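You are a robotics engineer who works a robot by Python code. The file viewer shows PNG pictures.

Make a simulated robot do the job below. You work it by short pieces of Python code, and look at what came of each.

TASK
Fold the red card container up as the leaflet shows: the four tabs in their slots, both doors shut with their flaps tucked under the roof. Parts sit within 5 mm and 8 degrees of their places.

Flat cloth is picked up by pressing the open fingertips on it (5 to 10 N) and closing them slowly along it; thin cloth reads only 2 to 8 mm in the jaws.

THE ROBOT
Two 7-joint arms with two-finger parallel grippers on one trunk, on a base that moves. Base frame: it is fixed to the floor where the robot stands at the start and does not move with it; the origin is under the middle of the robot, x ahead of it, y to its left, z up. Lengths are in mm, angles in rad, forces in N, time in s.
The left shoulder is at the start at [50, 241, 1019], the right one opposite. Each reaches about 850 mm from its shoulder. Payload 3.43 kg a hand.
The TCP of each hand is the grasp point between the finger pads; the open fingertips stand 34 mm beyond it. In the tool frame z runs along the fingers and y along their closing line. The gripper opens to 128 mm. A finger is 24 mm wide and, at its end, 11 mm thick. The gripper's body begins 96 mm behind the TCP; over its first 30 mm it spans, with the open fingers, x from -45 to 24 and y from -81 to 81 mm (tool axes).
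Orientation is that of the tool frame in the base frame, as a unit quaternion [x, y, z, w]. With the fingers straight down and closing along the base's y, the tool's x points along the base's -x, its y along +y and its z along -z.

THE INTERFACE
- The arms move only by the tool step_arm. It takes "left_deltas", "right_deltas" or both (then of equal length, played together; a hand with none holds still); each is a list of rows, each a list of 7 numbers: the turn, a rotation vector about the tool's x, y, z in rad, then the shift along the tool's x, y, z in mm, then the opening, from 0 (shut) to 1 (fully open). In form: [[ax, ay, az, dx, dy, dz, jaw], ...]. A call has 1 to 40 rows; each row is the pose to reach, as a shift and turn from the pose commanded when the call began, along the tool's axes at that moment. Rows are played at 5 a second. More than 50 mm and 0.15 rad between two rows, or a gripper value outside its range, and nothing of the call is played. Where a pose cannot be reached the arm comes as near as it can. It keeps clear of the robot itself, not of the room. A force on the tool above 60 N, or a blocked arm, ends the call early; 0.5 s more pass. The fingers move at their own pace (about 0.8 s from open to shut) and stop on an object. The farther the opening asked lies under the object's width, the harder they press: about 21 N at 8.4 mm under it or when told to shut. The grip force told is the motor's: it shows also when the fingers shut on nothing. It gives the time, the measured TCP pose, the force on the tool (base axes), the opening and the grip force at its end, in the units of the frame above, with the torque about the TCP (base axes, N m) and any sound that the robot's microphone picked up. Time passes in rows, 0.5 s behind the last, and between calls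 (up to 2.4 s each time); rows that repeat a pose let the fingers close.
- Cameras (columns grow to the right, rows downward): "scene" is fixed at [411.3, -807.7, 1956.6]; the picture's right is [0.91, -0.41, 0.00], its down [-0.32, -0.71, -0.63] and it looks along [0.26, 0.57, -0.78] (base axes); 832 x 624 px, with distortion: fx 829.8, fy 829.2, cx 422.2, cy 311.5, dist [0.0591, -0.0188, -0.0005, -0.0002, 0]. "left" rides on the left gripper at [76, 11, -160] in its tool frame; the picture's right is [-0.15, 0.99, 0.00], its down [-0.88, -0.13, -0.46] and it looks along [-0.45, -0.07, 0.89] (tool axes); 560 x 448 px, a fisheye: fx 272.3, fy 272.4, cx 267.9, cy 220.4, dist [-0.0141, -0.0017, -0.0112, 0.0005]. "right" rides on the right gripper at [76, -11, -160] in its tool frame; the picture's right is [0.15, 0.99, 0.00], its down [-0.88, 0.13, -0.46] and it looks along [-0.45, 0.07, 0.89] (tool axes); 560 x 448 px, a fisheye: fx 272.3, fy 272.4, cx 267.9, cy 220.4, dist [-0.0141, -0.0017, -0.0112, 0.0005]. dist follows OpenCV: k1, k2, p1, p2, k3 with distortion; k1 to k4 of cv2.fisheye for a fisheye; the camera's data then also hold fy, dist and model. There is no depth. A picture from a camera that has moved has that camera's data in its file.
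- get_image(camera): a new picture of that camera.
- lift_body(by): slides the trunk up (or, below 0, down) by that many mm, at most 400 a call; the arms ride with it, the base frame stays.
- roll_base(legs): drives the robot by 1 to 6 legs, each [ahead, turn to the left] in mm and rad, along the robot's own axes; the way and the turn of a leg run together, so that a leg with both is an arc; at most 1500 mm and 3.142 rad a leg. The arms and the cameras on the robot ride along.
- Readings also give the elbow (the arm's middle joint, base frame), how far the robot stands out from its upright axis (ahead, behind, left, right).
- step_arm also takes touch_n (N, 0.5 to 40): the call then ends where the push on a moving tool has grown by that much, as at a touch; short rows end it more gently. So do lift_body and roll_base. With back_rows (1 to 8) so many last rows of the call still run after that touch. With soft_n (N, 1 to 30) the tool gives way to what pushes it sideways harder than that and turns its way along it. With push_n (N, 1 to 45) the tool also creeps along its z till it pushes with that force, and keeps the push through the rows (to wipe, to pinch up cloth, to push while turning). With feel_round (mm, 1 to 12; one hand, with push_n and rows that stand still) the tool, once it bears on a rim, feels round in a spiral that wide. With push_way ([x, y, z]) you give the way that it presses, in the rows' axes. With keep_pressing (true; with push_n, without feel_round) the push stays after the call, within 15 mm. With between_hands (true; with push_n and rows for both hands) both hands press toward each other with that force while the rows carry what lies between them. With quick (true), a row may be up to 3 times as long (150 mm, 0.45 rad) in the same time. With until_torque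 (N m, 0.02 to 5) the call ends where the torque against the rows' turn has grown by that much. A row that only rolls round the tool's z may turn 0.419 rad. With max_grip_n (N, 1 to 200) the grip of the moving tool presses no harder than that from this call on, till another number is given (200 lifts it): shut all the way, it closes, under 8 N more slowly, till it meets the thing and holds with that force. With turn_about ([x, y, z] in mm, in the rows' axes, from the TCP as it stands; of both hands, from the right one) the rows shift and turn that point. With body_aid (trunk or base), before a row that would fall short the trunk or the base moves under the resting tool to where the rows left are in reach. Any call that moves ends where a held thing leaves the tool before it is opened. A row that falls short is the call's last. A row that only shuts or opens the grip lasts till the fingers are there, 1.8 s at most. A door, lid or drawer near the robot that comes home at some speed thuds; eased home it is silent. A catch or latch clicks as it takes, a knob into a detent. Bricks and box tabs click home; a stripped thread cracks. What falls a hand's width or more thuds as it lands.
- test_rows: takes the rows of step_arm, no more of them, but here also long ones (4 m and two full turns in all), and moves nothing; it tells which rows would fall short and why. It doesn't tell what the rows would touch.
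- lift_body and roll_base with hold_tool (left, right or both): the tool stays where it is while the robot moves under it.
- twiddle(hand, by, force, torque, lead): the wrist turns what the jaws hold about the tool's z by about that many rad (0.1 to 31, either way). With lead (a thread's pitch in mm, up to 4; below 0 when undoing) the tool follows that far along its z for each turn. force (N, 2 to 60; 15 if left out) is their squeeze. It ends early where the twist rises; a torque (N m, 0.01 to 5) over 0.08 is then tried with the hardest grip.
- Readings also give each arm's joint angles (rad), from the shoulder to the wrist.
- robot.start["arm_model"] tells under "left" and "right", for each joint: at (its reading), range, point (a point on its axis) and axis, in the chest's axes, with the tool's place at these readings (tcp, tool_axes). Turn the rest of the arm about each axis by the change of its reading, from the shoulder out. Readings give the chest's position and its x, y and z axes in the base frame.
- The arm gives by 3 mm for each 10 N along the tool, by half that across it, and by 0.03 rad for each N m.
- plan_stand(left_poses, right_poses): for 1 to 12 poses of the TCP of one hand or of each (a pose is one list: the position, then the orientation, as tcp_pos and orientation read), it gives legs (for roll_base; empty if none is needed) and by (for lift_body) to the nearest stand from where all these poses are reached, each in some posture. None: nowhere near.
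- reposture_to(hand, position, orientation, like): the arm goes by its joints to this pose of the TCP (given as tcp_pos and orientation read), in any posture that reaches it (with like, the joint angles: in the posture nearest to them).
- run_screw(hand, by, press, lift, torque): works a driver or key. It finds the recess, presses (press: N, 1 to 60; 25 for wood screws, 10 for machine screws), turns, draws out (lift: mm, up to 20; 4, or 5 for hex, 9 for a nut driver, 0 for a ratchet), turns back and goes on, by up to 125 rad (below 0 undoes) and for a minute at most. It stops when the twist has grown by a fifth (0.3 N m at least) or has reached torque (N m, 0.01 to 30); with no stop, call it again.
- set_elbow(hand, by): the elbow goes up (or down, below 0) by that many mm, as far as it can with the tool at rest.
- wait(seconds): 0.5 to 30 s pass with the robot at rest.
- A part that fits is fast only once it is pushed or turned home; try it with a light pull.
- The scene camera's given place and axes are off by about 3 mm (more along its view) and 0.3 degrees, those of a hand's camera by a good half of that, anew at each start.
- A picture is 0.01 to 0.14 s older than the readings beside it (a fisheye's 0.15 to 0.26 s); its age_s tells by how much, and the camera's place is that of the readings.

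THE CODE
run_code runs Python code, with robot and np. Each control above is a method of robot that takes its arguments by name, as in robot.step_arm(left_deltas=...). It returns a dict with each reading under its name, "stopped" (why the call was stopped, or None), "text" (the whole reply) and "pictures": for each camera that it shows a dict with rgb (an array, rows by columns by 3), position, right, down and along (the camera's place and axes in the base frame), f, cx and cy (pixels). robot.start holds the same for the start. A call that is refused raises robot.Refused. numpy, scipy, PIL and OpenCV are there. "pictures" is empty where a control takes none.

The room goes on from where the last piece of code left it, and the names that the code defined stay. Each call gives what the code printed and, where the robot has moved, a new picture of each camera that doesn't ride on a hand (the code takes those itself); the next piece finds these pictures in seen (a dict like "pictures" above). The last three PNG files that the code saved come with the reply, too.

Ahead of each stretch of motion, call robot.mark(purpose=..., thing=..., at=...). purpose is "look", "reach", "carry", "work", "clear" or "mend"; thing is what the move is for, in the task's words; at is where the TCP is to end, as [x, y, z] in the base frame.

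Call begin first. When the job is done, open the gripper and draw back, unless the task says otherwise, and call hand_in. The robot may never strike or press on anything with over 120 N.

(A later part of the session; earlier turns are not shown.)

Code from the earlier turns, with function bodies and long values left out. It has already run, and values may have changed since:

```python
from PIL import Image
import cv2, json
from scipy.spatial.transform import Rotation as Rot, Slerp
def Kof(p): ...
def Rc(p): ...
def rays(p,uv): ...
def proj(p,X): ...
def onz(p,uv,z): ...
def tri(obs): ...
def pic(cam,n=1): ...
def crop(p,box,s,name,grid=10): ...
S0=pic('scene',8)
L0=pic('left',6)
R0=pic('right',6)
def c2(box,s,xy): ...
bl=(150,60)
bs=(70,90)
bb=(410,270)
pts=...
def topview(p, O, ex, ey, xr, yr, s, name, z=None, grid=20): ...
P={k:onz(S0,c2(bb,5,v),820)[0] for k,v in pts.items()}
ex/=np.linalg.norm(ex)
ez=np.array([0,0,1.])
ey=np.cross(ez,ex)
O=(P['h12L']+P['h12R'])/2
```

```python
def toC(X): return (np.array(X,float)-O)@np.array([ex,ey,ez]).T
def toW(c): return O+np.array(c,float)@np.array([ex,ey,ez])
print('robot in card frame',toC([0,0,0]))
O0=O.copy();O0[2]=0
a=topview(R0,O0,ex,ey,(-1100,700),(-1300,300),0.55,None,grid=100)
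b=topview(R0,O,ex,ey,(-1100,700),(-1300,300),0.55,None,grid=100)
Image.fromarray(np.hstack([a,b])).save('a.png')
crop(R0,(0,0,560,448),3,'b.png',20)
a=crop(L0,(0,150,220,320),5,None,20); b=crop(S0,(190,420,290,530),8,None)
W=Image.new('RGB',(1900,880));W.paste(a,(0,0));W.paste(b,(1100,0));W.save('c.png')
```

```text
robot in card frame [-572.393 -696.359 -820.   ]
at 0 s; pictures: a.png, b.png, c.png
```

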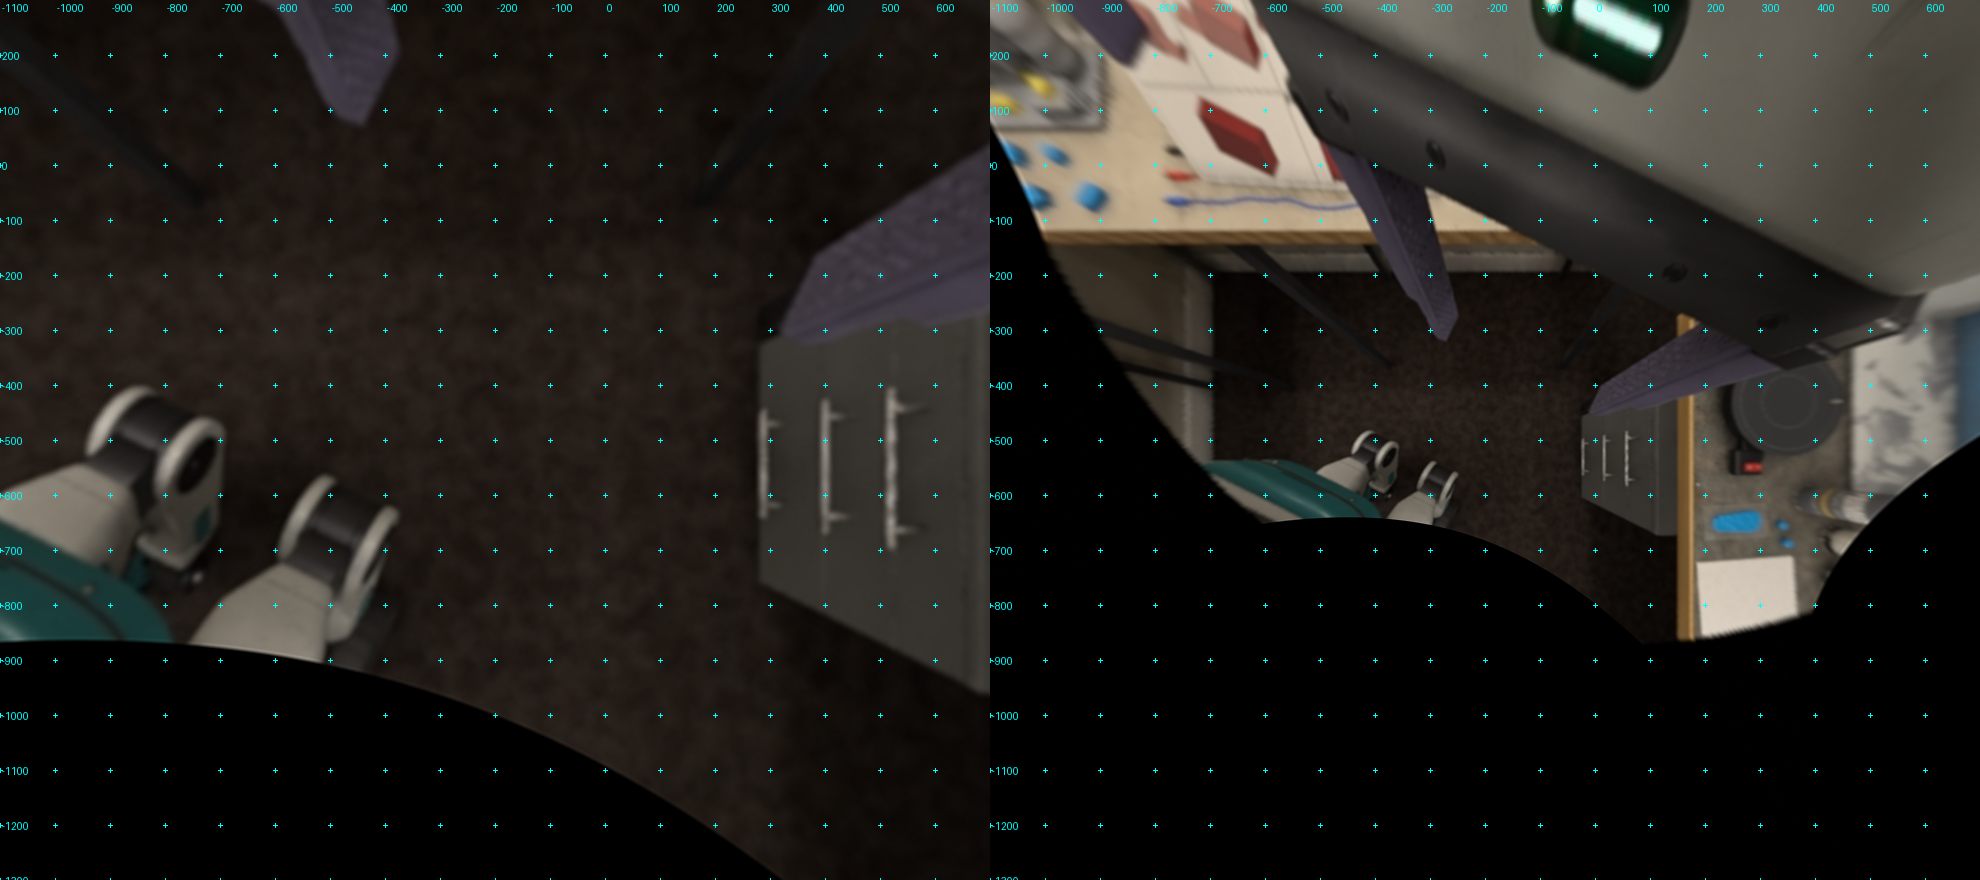

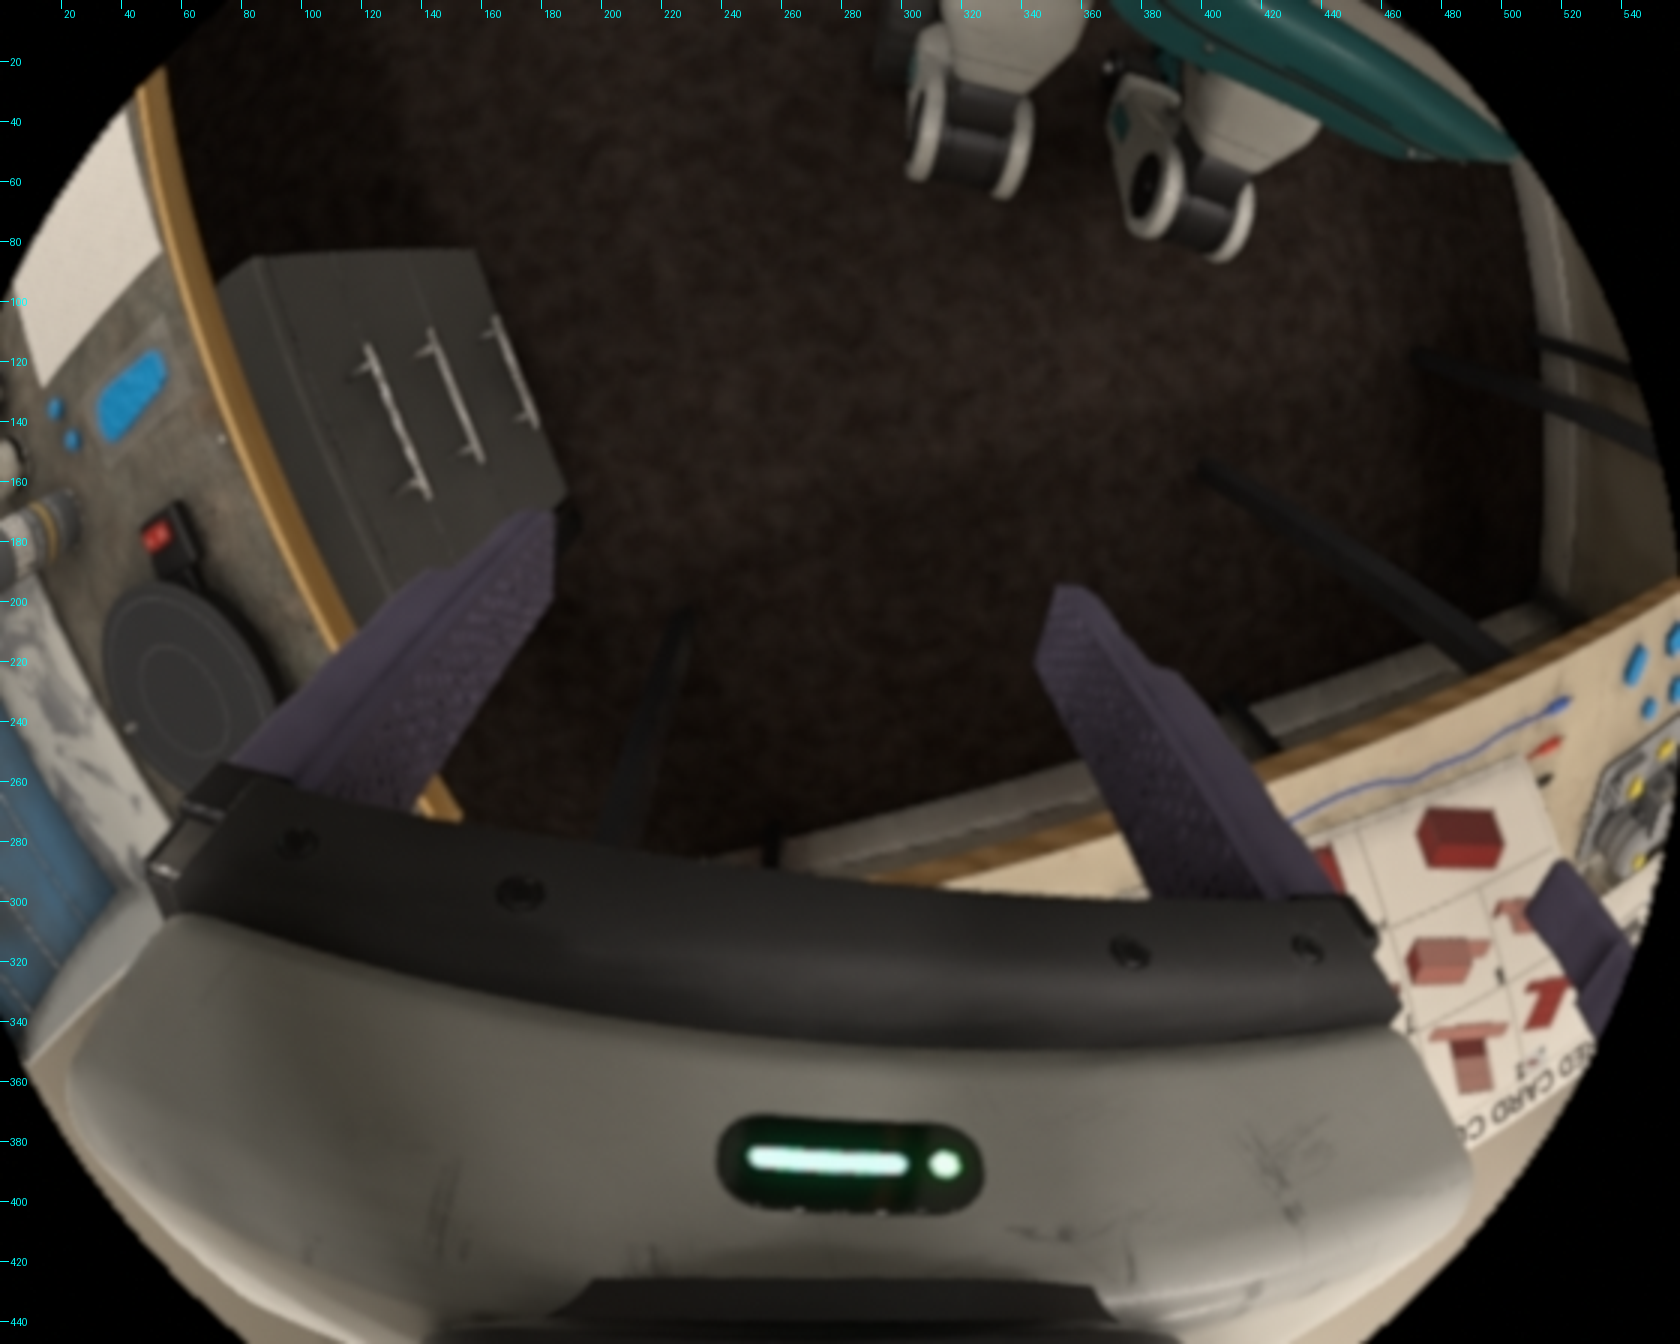

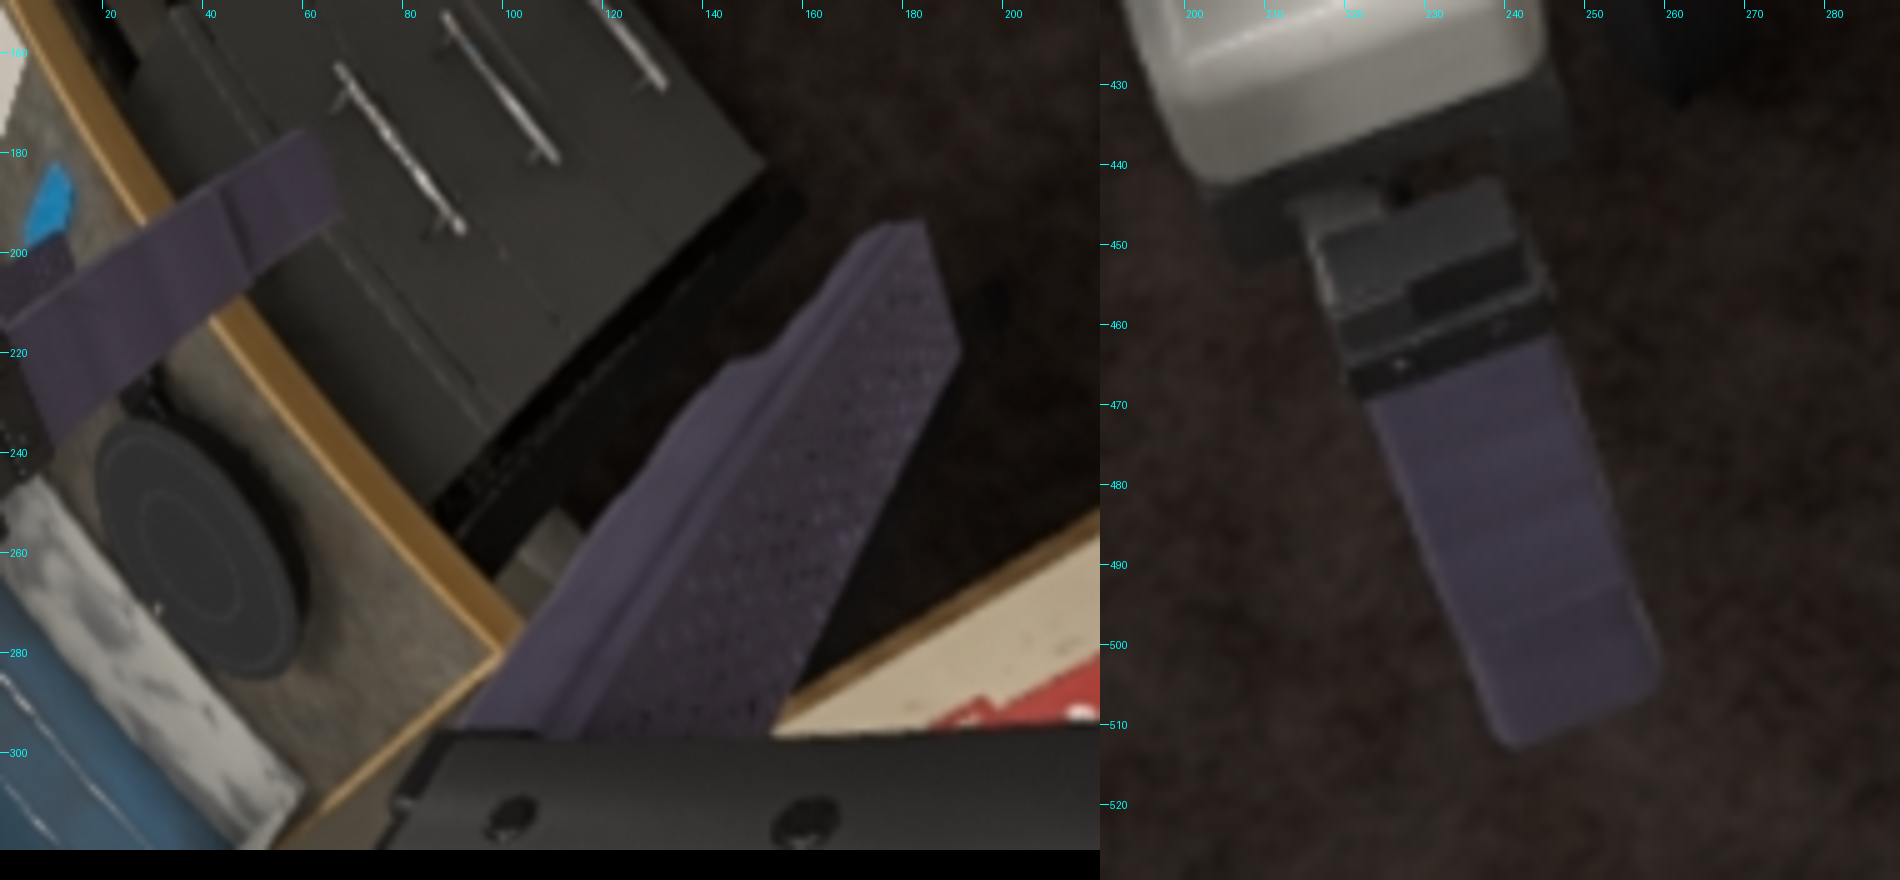

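```python
X,e=tri([(L0,(100.5,280)),(S0,(554.5,595))]);print('corner',toC(X),X,e)
X,e=tri([(L0,c2(bl,3,(1092,687))),(S0,(266,62))]);print('leaf top L',toC(X),e)
print('leaf top R',toC(onz(S0,(438.5,170.5),X[2])[0]))
def pose(r,h): return np.array(r[h+'_tcp_pos'],float),Rot.from_quat(r[h+'_orientation']).as_matrix()
p,Rm=pose(robot.start,'left')
a=topview(L0,p+12*Rm[:,0],Rm[:,1],Rm[:,2],(-100,-40),(-70,50),8,None,grid=10)
b=topview(L0,p+12*Rm[:,0],Rm[:,1],Rm[:,2],(40,100),(-70,50),8,None,grid=10)
c=topview(L0,p-64*Rm[:,1],Rm[:,0],Rm[:,2],(-30,30),(-70,50),8,None,grid=10)
d=topview(L0,p+64*Rm[:,1],Rm[:,0],Rm[:,2],(-30,30),(-70,50),8,None,grid=10)
Image.fromarray(np.hstack([a,b,c,d])).save('a.png')
a=topview(S0,p,-Rm[:,0],-Rm[:,2],(-140,100),(-80,320),3,None,grid=20)
b=topview(S0,p-70*Rm[:,1],-Rm[:,0],-Rm[:,2],(-140,100),(-80,320),3,None,grid=20)
Image.fromarray(np.hstack([a,b])).save('b.png')
```

```text
corner [ 204.697 -233.943  -41.844] [ 757.131 -494.419  778.156] [0.33075954887551823, 0.3307595488756321]
leaf top L [-700.75   122.543  255.407] [4.5599143121152865, 4.559914312115261]
leaf top R [-279.681   94.564  255.407]
at 0 s; pictures: a.png, b.png
```

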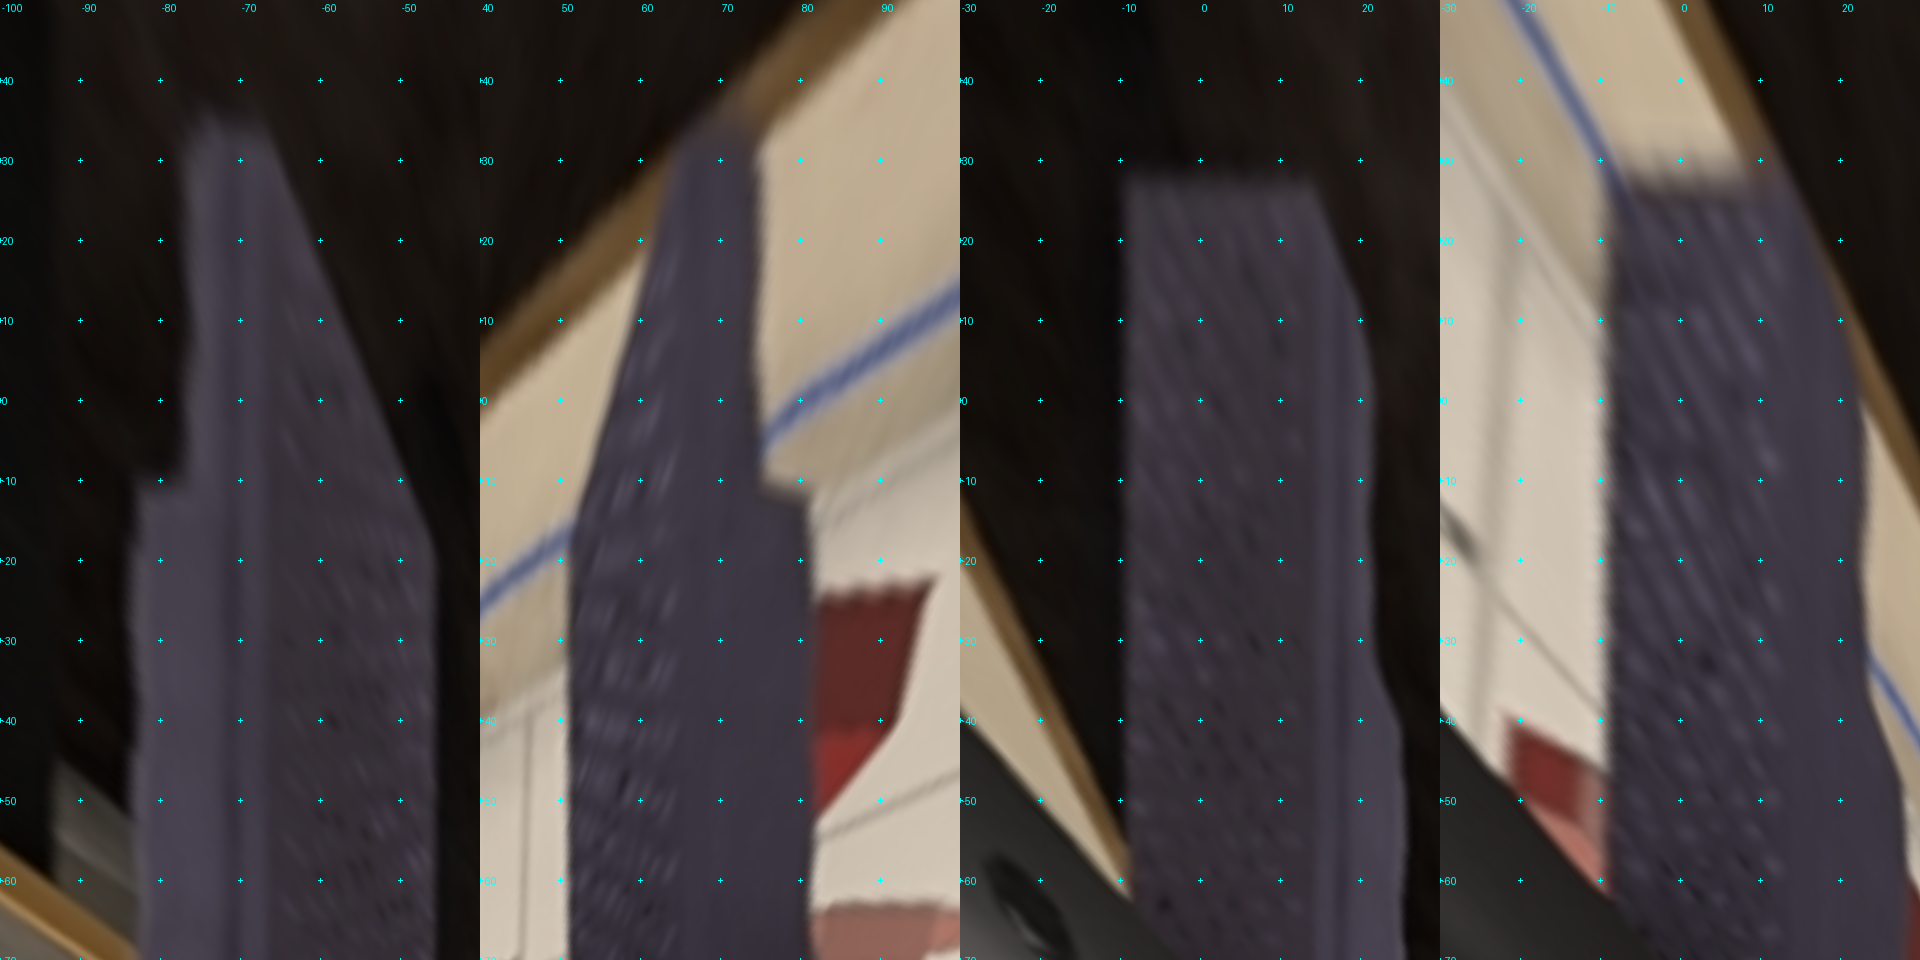

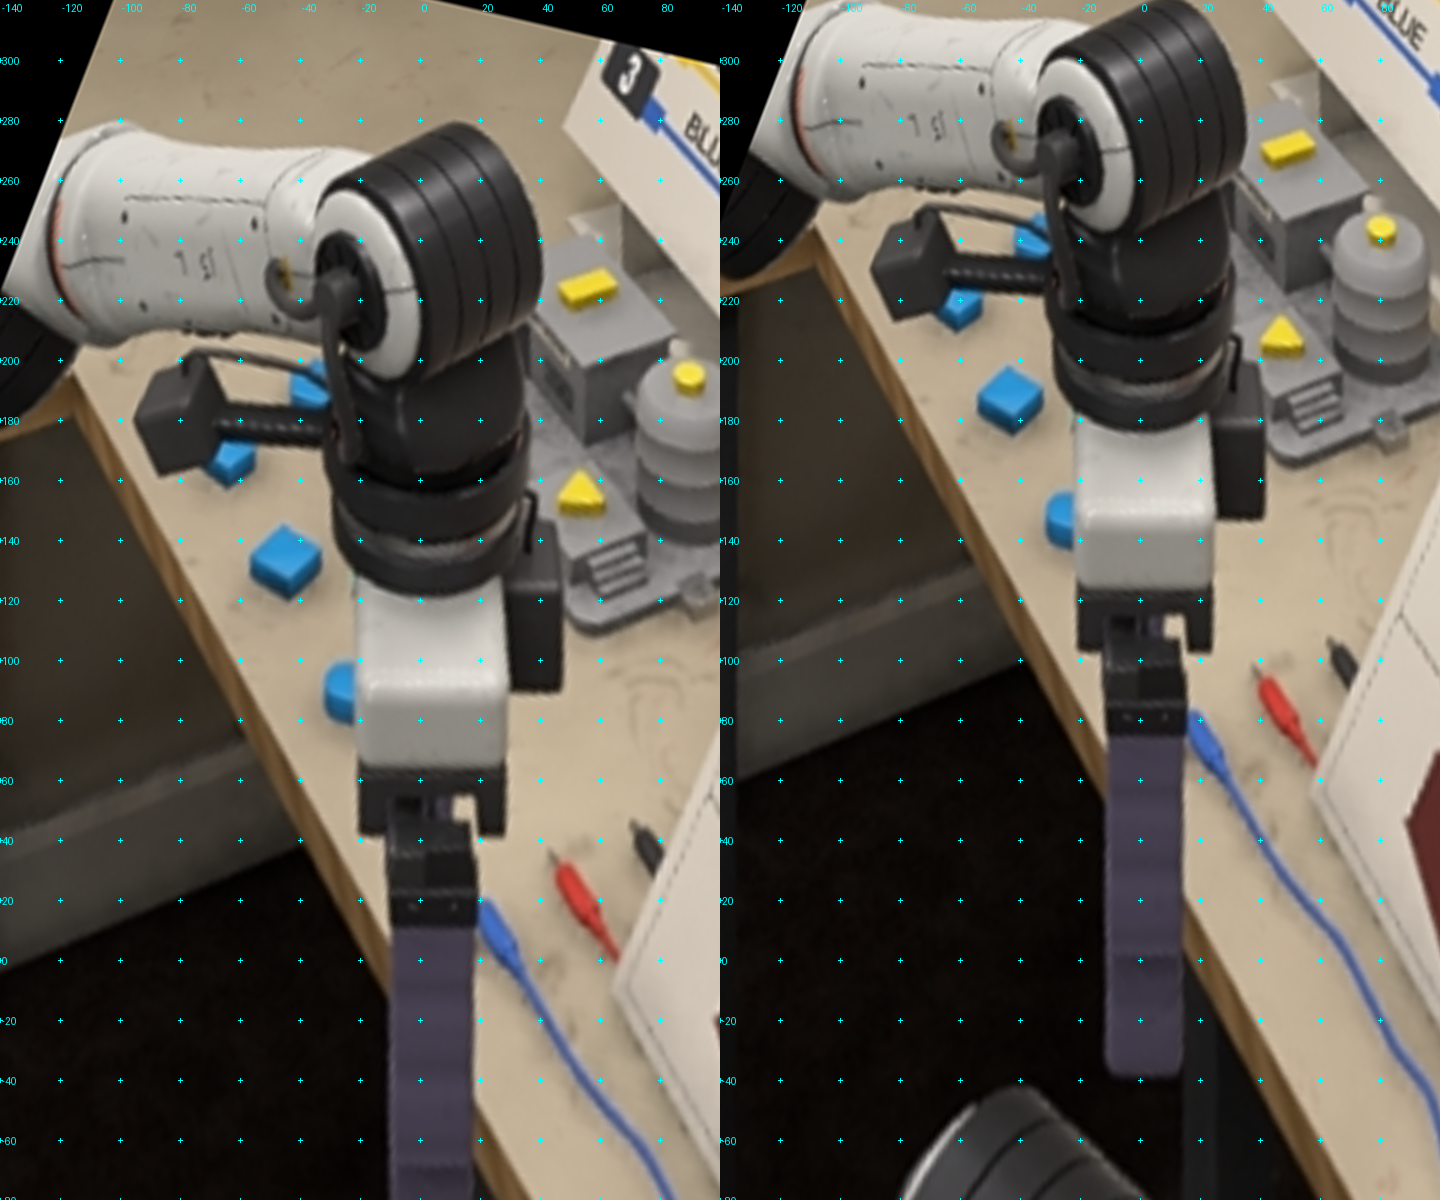

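```python
from scipy.optimize import least_squares
AM=robot.start['arm_model']
def rv(a,t):
    a=np.array(a,float);a=a/np.linalg.norm(a);K=np.array([[0,-a[2],a[1]],[a[2],0,-a[0]],[-a[1],a[0],0]])
    return np.eye(3)+np.sin(t)*K+(1-np.cos(t))*K@K
def fk(h,q,full=False):
    m=AM[h];R=np.eye(3);t=np.zeros(3);pts=[];axs=[]
    for i in range(7):
        p=np.array(m['point'][i]);a=np.array(m['axis'][i])
        pts.append(R@p+t);axs.append(R@a)
        Ri=rv(a,q[i]-m['at'][i]); t=t+R@(p-Ri@p); R=R@Ri
    P=R@np.array(m['tcp'])+t; Rt=R@np.array(m['tool_axes']).T
    return (P,Rt,np.array(pts),np.array(axs)) if full else (P,Rt)
def ik(h,P,Rt,q0,it=60,center=0.0):
    lim=np.array(AM[h]['range']);q=np.array(q0,float)
    for k in range(it):
        p,R,pts,axs=fk(h,q,True)
        e=np.r_[(P-p)/300,Rot.from_matrix(Rt@R.T).as_rotvec()]
        J=np.vstack([np.cross(axs,p-pts).T/300,axs.T])
        Jp=J.T@np.linalg.inv(J@J.T+1e-3*np.eye(6))
        dq=Jp@e
        if center and k<it-6:
            g=np.exp(-(q-lim[:,0])/0.2)-np.exp(-(lim[:,1]-q)/0.2)
            dq+=center*(np.eye(7)-Jp@J)@g
        elif np.linalg.norm(e)<1e-4: break
        n=np.abs(dq).max()
        if n>0.3:dq*=0.3/n
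        q=np.clip(q+dq,lim[:,0],lim[:,1])
    p,R=fk(h,q)
    return q,np.linalg.norm(P-p),np.linalg.norm(Rot.from_matrix(Rt@R.T).as_rotvec()),np.min(np.r_[q-lim[:,0],lim[:,1]-q])
D=np.pi/180
RX=lambda a:rv([1,0,0],a*D);RY=lambda a:rv([0,1,0],a*D);RZ=lambda a:rv([0,0,1],a*D)
def frame(z,x):
    z=np.array(z,float);z/=np.linalg.norm(z);x=np.array(x,float);x=x-z*(x@z);x/=np.linalg.norm(x);return np.c_[x,np.cross(z,x),z]
def chestC(st): # st: X,Y,heading (deg left of +Y),chest z abs
    return np.array([st[0],st[1],st[3]-820.]),RZ(90+st[2])
def interp(a,b,dmax=30,amax=0.12):
    n=max(1,int(np.ceil(max(np.linalg.norm(b[0]-a[0])/dmax,np.linalg.norm(Rot.from_matrix(a[1].T@b[1]).as_rotvec())/amax))))
    w=Rot.from_matrix(a[1].T@b[1]).as_rotvec()
    return [(a[0]+(b[0]-a[0])*i/n,a[1]@Rot.from_rotvec(w*i/n).as_matrix()) for i in range(1,n+1)]
def simpath(h,st,keys,q0,verbose=True):
    c,Rcst=chestC(st);q=np.array(q0);p,R=fk(h,q);cur=(c+Rcst@p,Rcst@R);out=[]
    for nm,P,Rt in keys:
        we=0;wm=9
        for pp,RR in interp(cur,(np.array(P,float),Rt),40,0.2):
            q,e1,e2,mg=ik(h,Rcst.T@(pp-c),Rcst.T@RR,q,12,0.15);we=max(we,e1+e2*300);wm=min(wm,mg)
        cur=(np.array(P,float),Rt);pts=fk(h,q,True)[2]
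        out.append((we,wm))
        if verbose:print(f'{nm:8s} err {we:5.1f} marg {wm:.2f} q',q.round(2),'elb',(c+Rcst@pts[3]).round())
    return out
Vcl=frame([0,0,-1],[-1,0,0]);Vcr=frame([0,0,-1],[1,0,0]);Vcn=frame([0,0,-1],[0,-1,0])
def side(ang,tilt): # ang: panel 4 direction (deg from +Y to +Z); camera on top at 270
    return RX(ang-270)@frame([-np.cos(tilt*D),0,-np.sin(tilt*D)],[0,0,1])
def keysR(V,tilt):
    return [('edge',[-44,170,34],V),('mid',[-44,110,180],V),('top',[-44,0,240],V),('pre',[130,60,180],side(70,tilt)),('pin',[90,60,165],side(70,tilt)),('up',[90,0,178],side(90,tilt)),('r45',[90,-75,147],side(135,tilt)),('r90',[90,-105,75],side(180,tilt)),('w45',[90,-95,52],side(225,tilt)),('w90',[90,-70,38],side(270,tilt)),('out',[140,-70,50],side(270,tilt)),('flap',[160,-35,34],Vcn),('vb',[135,-35,85],RY(45)@Vcn),('hold',[0,-35,90],RY(20)@Vcl)]
for st in [(-70,-410,0,1120)]:
  for V in (Vcl,Vcr):
    print(st);simpath('right',st,keysR(V,10),robot.start['right_joint angles'])
  for V in (Vcl,Vcr):
    print('left');simpath('left',st,[('hold',[-92,-35,36],RY(-40)@V),('roof',[0,-35,90],RY(-20)@V),('flap',[-160,-35,34],Vcn),('vb',[-135,-35,85],RY(-45)@Vcn)],robot.start['left_joint angles'])
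a=crop(L0,(0,0,330,400),3,None,20);b=crop(R0,(0,0,560,400),3,None,20)
a.save('a.png')
```

```text
(-70, -410, 0, 1120)
edge     err   0.0 marg 0.13 q [ 1.7  -0.01 -2.    0.85  1.96 -1.34  2.35] elb [150. -52. 331.]
mid      err   0.0 marg 0.45 q [ 1.99  0.13 -1.87  1.18  2.04 -1.53  2.54] elb [193. -74. 420.]
top      err   0.0 marg 0.22 q [ 2.26  0.25 -1.87  1.59  2.24 -1.48  2.78] elb [ 231. -121.  490.]
pre      err   0.0 marg 0.01 q [ 1.33  1.14 -1.75  1.49  0.26  1.25  1.43] elb [ 444. -217.  261.]
pin      err   0.0 marg 0.81 q [ 1.28  1.08 -1.73  1.54  0.27  1.15  1.37] elb [ 435. -204.  250.]
up       err   0.0 marg 0.77 q [ 1.22  1.22 -1.66  1.74  0.21  1.13  1.03] elb [ 455. -242.  255.]
r45      err   0.0 marg 0.64 q [ 1.06  1.31 -1.58  1.88  0.05  1.18  0.23] elb [ 466. -274.  251.]
r90      err   0.0 marg 0.65 q [ 0.89  1.29 -1.54  1.84 -0.12  1.16 -0.59] elb [ 463. -277.  234.]
w45      err   0.0 marg 0.65 q [ 0.81  1.3  -1.43  1.86 -0.24  1.05 -1.29] elb [ 465. -284.  232.]
w90      err   0.0 marg 0.64 q [ 0.7   1.3  -1.31  1.87 -0.26  0.92 -2.05] elb [ 465. -291.  225.]
out      err   0.0 marg 0.67 q [ 0.7   1.39 -1.29  1.8  -0.22  1.08 -2.07] elb [ 473. -307.  246.]
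flap     err   0.0 marg 0.37 q [ 1.37  1.01 -1.44  2.15 -1.69  1.59 -2.01] elb [ 423. -181.  266.]
vb       err   0.0 marg 0.32 q [ 1.15  1.37 -1.27  2.04 -1.01  1.07 -2.68] elb [ 471. -283.  272.]
hold     err   0.0 marg 0.28 q [ 1.49  0.75 -1.44  2.1  -1.5   1.33 -0.23] elb [ 368. -120.  283.]
(-70, -410, 0, 1120)
edge     err   0.0 marg 0.12 q [ 1.64  0.01 -1.87  0.84  1.82 -1.4  -0.77] elb [155. -50. 316.]
mid      err   0.0 marg 0.42 q [ 1.93  0.15 -1.76  1.18  1.95 -1.58 -0.57] elb [198. -69. 405.]
top      err   0.0 marg 0.42 q [ 2.14  0.28 -1.71  1.59  2.12 -1.59 -0.29] elb [ 238. -103.  461.]
pre      err   0.0 marg 0.04 q [ 0.54  0.96 -0.58  1.49  2.79 -1.27 -1.26] elb [ 419. -249.  149.]
pin      err   0.0 marg 0.21 q [ 0.44  0.78 -0.4   1.54  2.56 -1.24 -1.14] elb [ 384. -247.  103.]
up       err   0.0 marg 0.34 q [ 0.22  0.75 -0.16  1.74  2.48 -1.3  -1.37] elb [ 380. -290.   81.]
r45      err   0.0 marg 0.43 q [ 0.01  0.6   0.06  1.88  2.32 -1.53 -2.07] elb [ 348. -337.   46.]
r90      err   0.0 marg 0.10 q [-0.07  0.46  0.14  1.84  2.09 -1.74 -2.91] elb [ 312. -360.   23.]
w45      err 196.0 marg 0.00 q [ 0.04  0.11  0.41  1.84  1.74 -2.01 -3.  ] elb [ 212. -330.   -7.]
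w90      err 422.8 marg 0.00 q [ 0.03  0.08  0.44  1.87  1.61 -2.01 -3.  ] elb [ 204. -331.   -8.]
out      err 457.5 marg 0.00 q [ 0.12  0.13  0.55  1.72  1.72 -2.01 -3.  ] elb [ 223. -306.   -2.]
flap     err 696.3 marg 0.00 q [ 1.16  0.94 -1.2   2.15  1.37 -1.76 -3.  ] elb [ 411. -176.  228.]
vb       err 869.0 marg 0.00 q [ 0.79  1.43 -0.96  2.09  2.14 -0.94 -3.  ] elb [ 476. -309.  266.]
hold     err 751.1 marg 0.00 q [ 1.29  0.71 -1.21  2.1   1.55 -1.49 -3.  ] elb [ 359. -121.  238.]
left
hold     err 162.1 marg 0.00 q [ 1.35  0.82 -1.61  2.09 -1.54  0.81 -3.  ] elb [-524. -139.  251.]
roof     err 101.8 marg 0.00 q [ 1.61  0.29 -1.57  1.85 -1.53  1.22 -3.  ] elb [-380.  -57.  311.]
flap     err   0.0 marg 0.05 q [ 1.67  0.53 -1.78  2.01 -1.56  1.39 -1.67] elb [-452.  -84.  324.]
vb       err   0.0 marg 0.38 q [ 1.41  1.01 -1.55  2.14 -1.28  0.83 -2.19] elb [-564. -182.  271.]
left
hold     err   0.0 marg 0.13 q [ 1.9   0.66 -2.26  2.08 -1.14  0.38 -0.58] elb [-489. -115.  371.]
roof     err   0.0 marg 0.34 q [ 2.08  0.17 -2.06  1.85 -1.09  0.75 -0.16] elb [-347.  -85.  441.]
flap     err   0.0 marg 0.50 q [ 1.85  0.48 -1.98  2.01 -1.46  1.22 -1.68] elb [-439.  -86.  370.]
vb       err   0.0 marg 0.38 q [ 1.57  1.01 -1.74  2.14 -1.21  0.75 -2.23] elb [-563. -178.  296.]
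at 0 s; pictures: a.png
```

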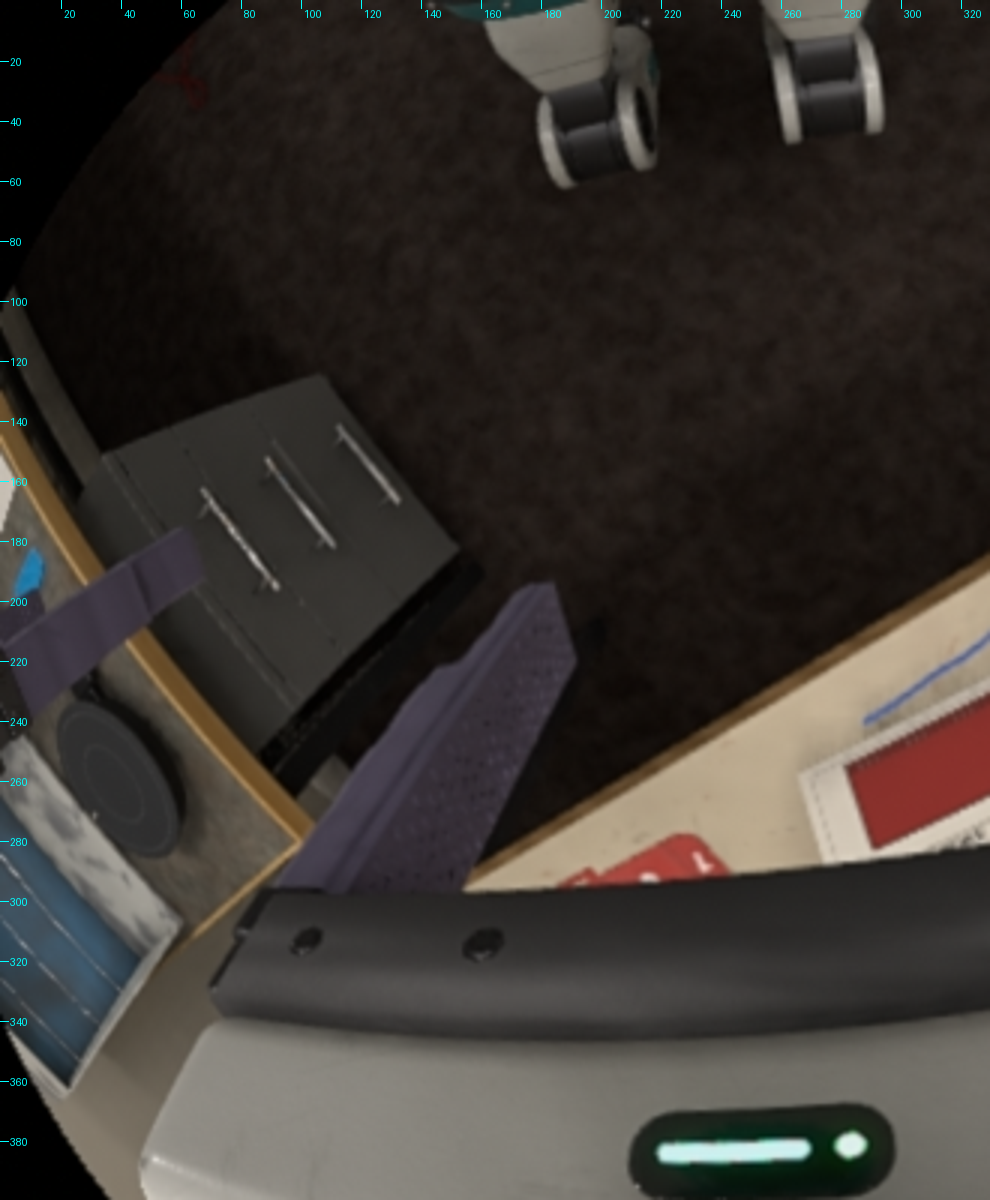

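```python
f=lambda xy:c2((0,0),3,xy)
for nm,a,b in [('box corner',(180,925),(135,893)),('turntable',(124,770),(188,690)),('blue',(28,570),(132,395)),('cab',(323,373),(473,250)),('cabtop',(103,455),(258,257)),('handle',(204,489),(368,346))]:
    X,e=tri([(L0,f(a)),(R0,f(b))]);print(nm,toC(X),e)
for nm,a,b in [('kneeR',(566,186),(917,179)),('kneeL',(876,132),(1218,261))]:
    X,e=tri([(L0,f(a)),(R0,f(b))]);print(nm,X,e)
# torso front: silhouette rays of right cam at y=0 and scene cam
for uv in [(1130,20),(1250,95),(1350,135),(1450,160)]:
    d=rays(R0,f(uv))[0];print([ (R0['position']+d*((y-R0['position'][1])/d[1])).round() for y in (-100,-50,0)])
for uv in [(0,350),(20,420),(45,490),(52,540),(30,560)]:
    d=rays(S0,uv)[0];print([ (S0['position']+d*((y-S0['position'][1])/d[1])).round() for y in (-50,0,50)])
print(toC(S0['position']))
# can
for uv in [(70,515),(0,555)]:
    print([toC(onz(R0,f(uv),z)[0]).round() for z in (778,850,900,950)])
```

```text
box corner [ 697.081 -244.071  -80.003] [34.598189726160456, 34.598189726160655]
turntable [ 377.577 -430.827  -39.032] [4.444178973494074, 4.444178973493917]
blue [ 279.172 -660.232  -29.807] [6.174052761363416, 6.1740527613636225]
cab [ 280.039 -754.696 -813.748] [0.7672232842899814, 0.7672232842900609]
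cabtop [ 259.641 -745.177 -219.278] [0.8938276468766971, 0.8938276468767244]
handle [ 231.382 -623.851 -310.812] [0.10065169741074102, 0.10065169741078736]
kneeR [ 198.881 -175.72   374.731] [0.9720712054819761, 0.9720712054820742]
kneeL [199.378 175.021 376.525] [0.04996541699367483, 0.04996541699371366]
[array([ 104., -100.,  742.]), array([ 39., -50., 596.]), array([-25.,   0., 451.])]
[array([ 195., -100.,  917.]), array([157., -50., 822.]), array([119.,   0., 727.])]
[array([ 224., -100.,  999.]), array([194., -50., 927.]), array([165.,   0., 856.])]
[array([ 236., -100., 1056.]), array([ 209.,  -50., 1001.]), array([183.,   0., 946.])]
[array([ 190.,  -50., 1131.]), array([ 175.,    0., 1077.]), array([ 161.,   50., 1022.])]
[array([161., -50., 988.]), array([145.,   0., 924.]), array([128.,  50., 860.])]
[array([132., -50., 808.]), array([114.,   0., 732.]), array([ 96.,  50., 656.])]
[array([ 95., -50., 663.]), array([ 74.,   0., 577.]), array([ 53.,  50., 492.])]
[array([ 49., -50., 628.]), array([ 25.,   0., 540.]), array([  1.,  50., 453.])]
[ 333.89  -682.332 1136.6  ]
[array([ 435., -615.,  -42.]), array([ 340., -601.,   30.]), array([ 274., -592.,   80.]), array([ 208., -582.,  130.])]
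[array([ 588., -639.,  -42.]), array([ 469., -622.,   30.]), array([ 387., -609.,   80.]), array([ 304., -597.,  130.])]
at 0 s; pictures: none, as the robot has not moved
```

```python
from scipy.optimize import fsolve
goal=toW([-90,-395,0])[:2];hd=np.arctan2(ey[1],ey[0])
def drive(legs,x=(0.6,-1.7,0.001)):
    x=np.array(x,float)
    for L,a in legs:
        c=L*np.sinc(a/2/np.pi);x[0]+=c*np.cos(x[2]+a/2);x[1]+=c*np.sin(x[2]+a/2);x[2]+=a
    return x
mk=lambda v:[[120,-v[0]],[v[1],0],[130,v[0]+hd-0.001]]
v=fsolve(lambda v:drive(mk(v))[:2]-goal,[0.7,300]);legs=[[float(a),float(b)] for a,b in mk(v)];print(legs,goal)
robot.mark(purpose='reach',thing='red card container',at=toW([172,8,356]).tolist())
r=robot.lift_body(by=90);print(r['stopped'])
r=robot.roll_base(legs=legs);print(r['text'])
print(toC(list(r['robot x, y, heading'][:2])+[0]))
L1=pic('left',4);R1=pic('right',4)
Image.fromarray(np.hstack([L1['rgb'],R1['rgb']])).resize((2240,896),Image.BICUBIC).save('a.png')
```

```text
[[120.0, -0.7559834885097604], [346.6719997210704, 0.0], [130.0, 1.210506890343614]] [ 482.85  -300.627]
None
time_s: 8.9
left_tcp_pos: [856.4, -76.7, 1242.2]
left_orientation: [-0.195, 0.981, 0.0, 0.0]
left_contact_force: [-1.0, 0.2, -0.5]
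left_wrist_torque: [-0.04, -0.01, 0.03]
left_gripper_width: 127.9
left_grip_force: 0.1
left_joint angles: [2.417, 0.131, -1.749, 0.93, -0.833, 2.012, -2.246]
left_elbow: [617.8, 39.2, 1337.5]
right_tcp_pos: [950.8, -390.3, 1177.1]
right_orientation: [-0.194, 0.981, 0.0, 0.0]
right_contact_force: [-0.3, 0.2, 0.1]
right_wrist_torque: [-0.02, -0.01, -0.02]
right_gripper_width: 127.8
right_grip_force: 0.1
right_joint angles: [2.384, 0.789, -1.717, 1.534, 2.152, -2.012, 0.836]
right_elbow: [843.2, -637.5, 1273.3]
trunk travel left (down, up): [-279.0, 122.0]
robot x, y, heading: [474.8, -302.0, 0.391]
stands out: [483.0, 280.0, 331.0, 514.0]
chest position: [477.2, -302.2, 1107.6]
chest axes: [[0.9246, 0.381, 0.0002], [-0.381, 0.9246, 0.0], [-0.0002, -0.0001, 1.0]]
[ -92.308 -402.833 -820.   ]
at 9 s; pictures: scene
```

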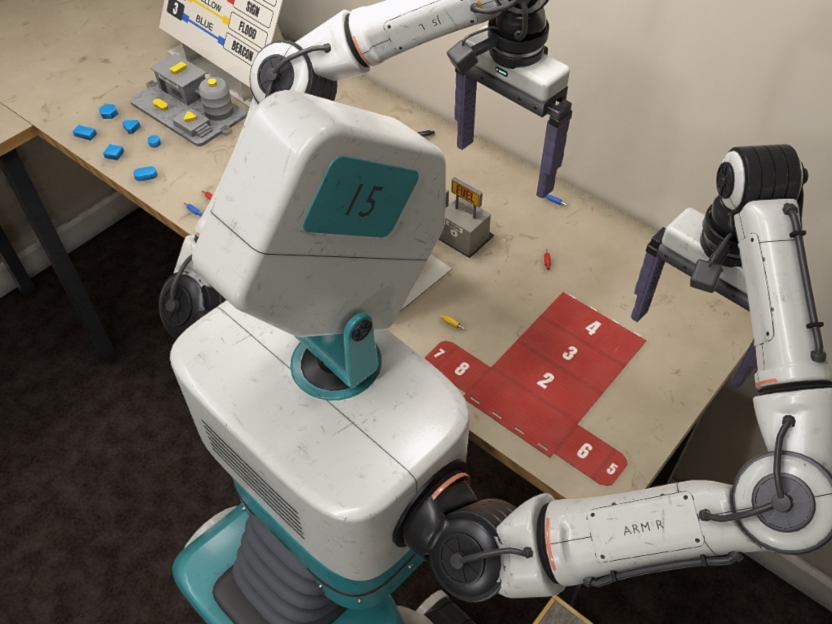

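```python
crop(L1,(0,0,560,448),3,'L1.png',20);crop(R1,(0,0,560,448),3,'R1.png',20)
a=topview(L1,O,ex,ey,(-200,200),(-120,230),2.4,None);b=topview(R1,O,ex,ey,(-200,200),(-120,230),2.4,None)
Image.fromarray(np.hstack([a,b])).save('t1.png')
```

```text
at 9 s; pictures: L1.png, R1.png, t1.png
```

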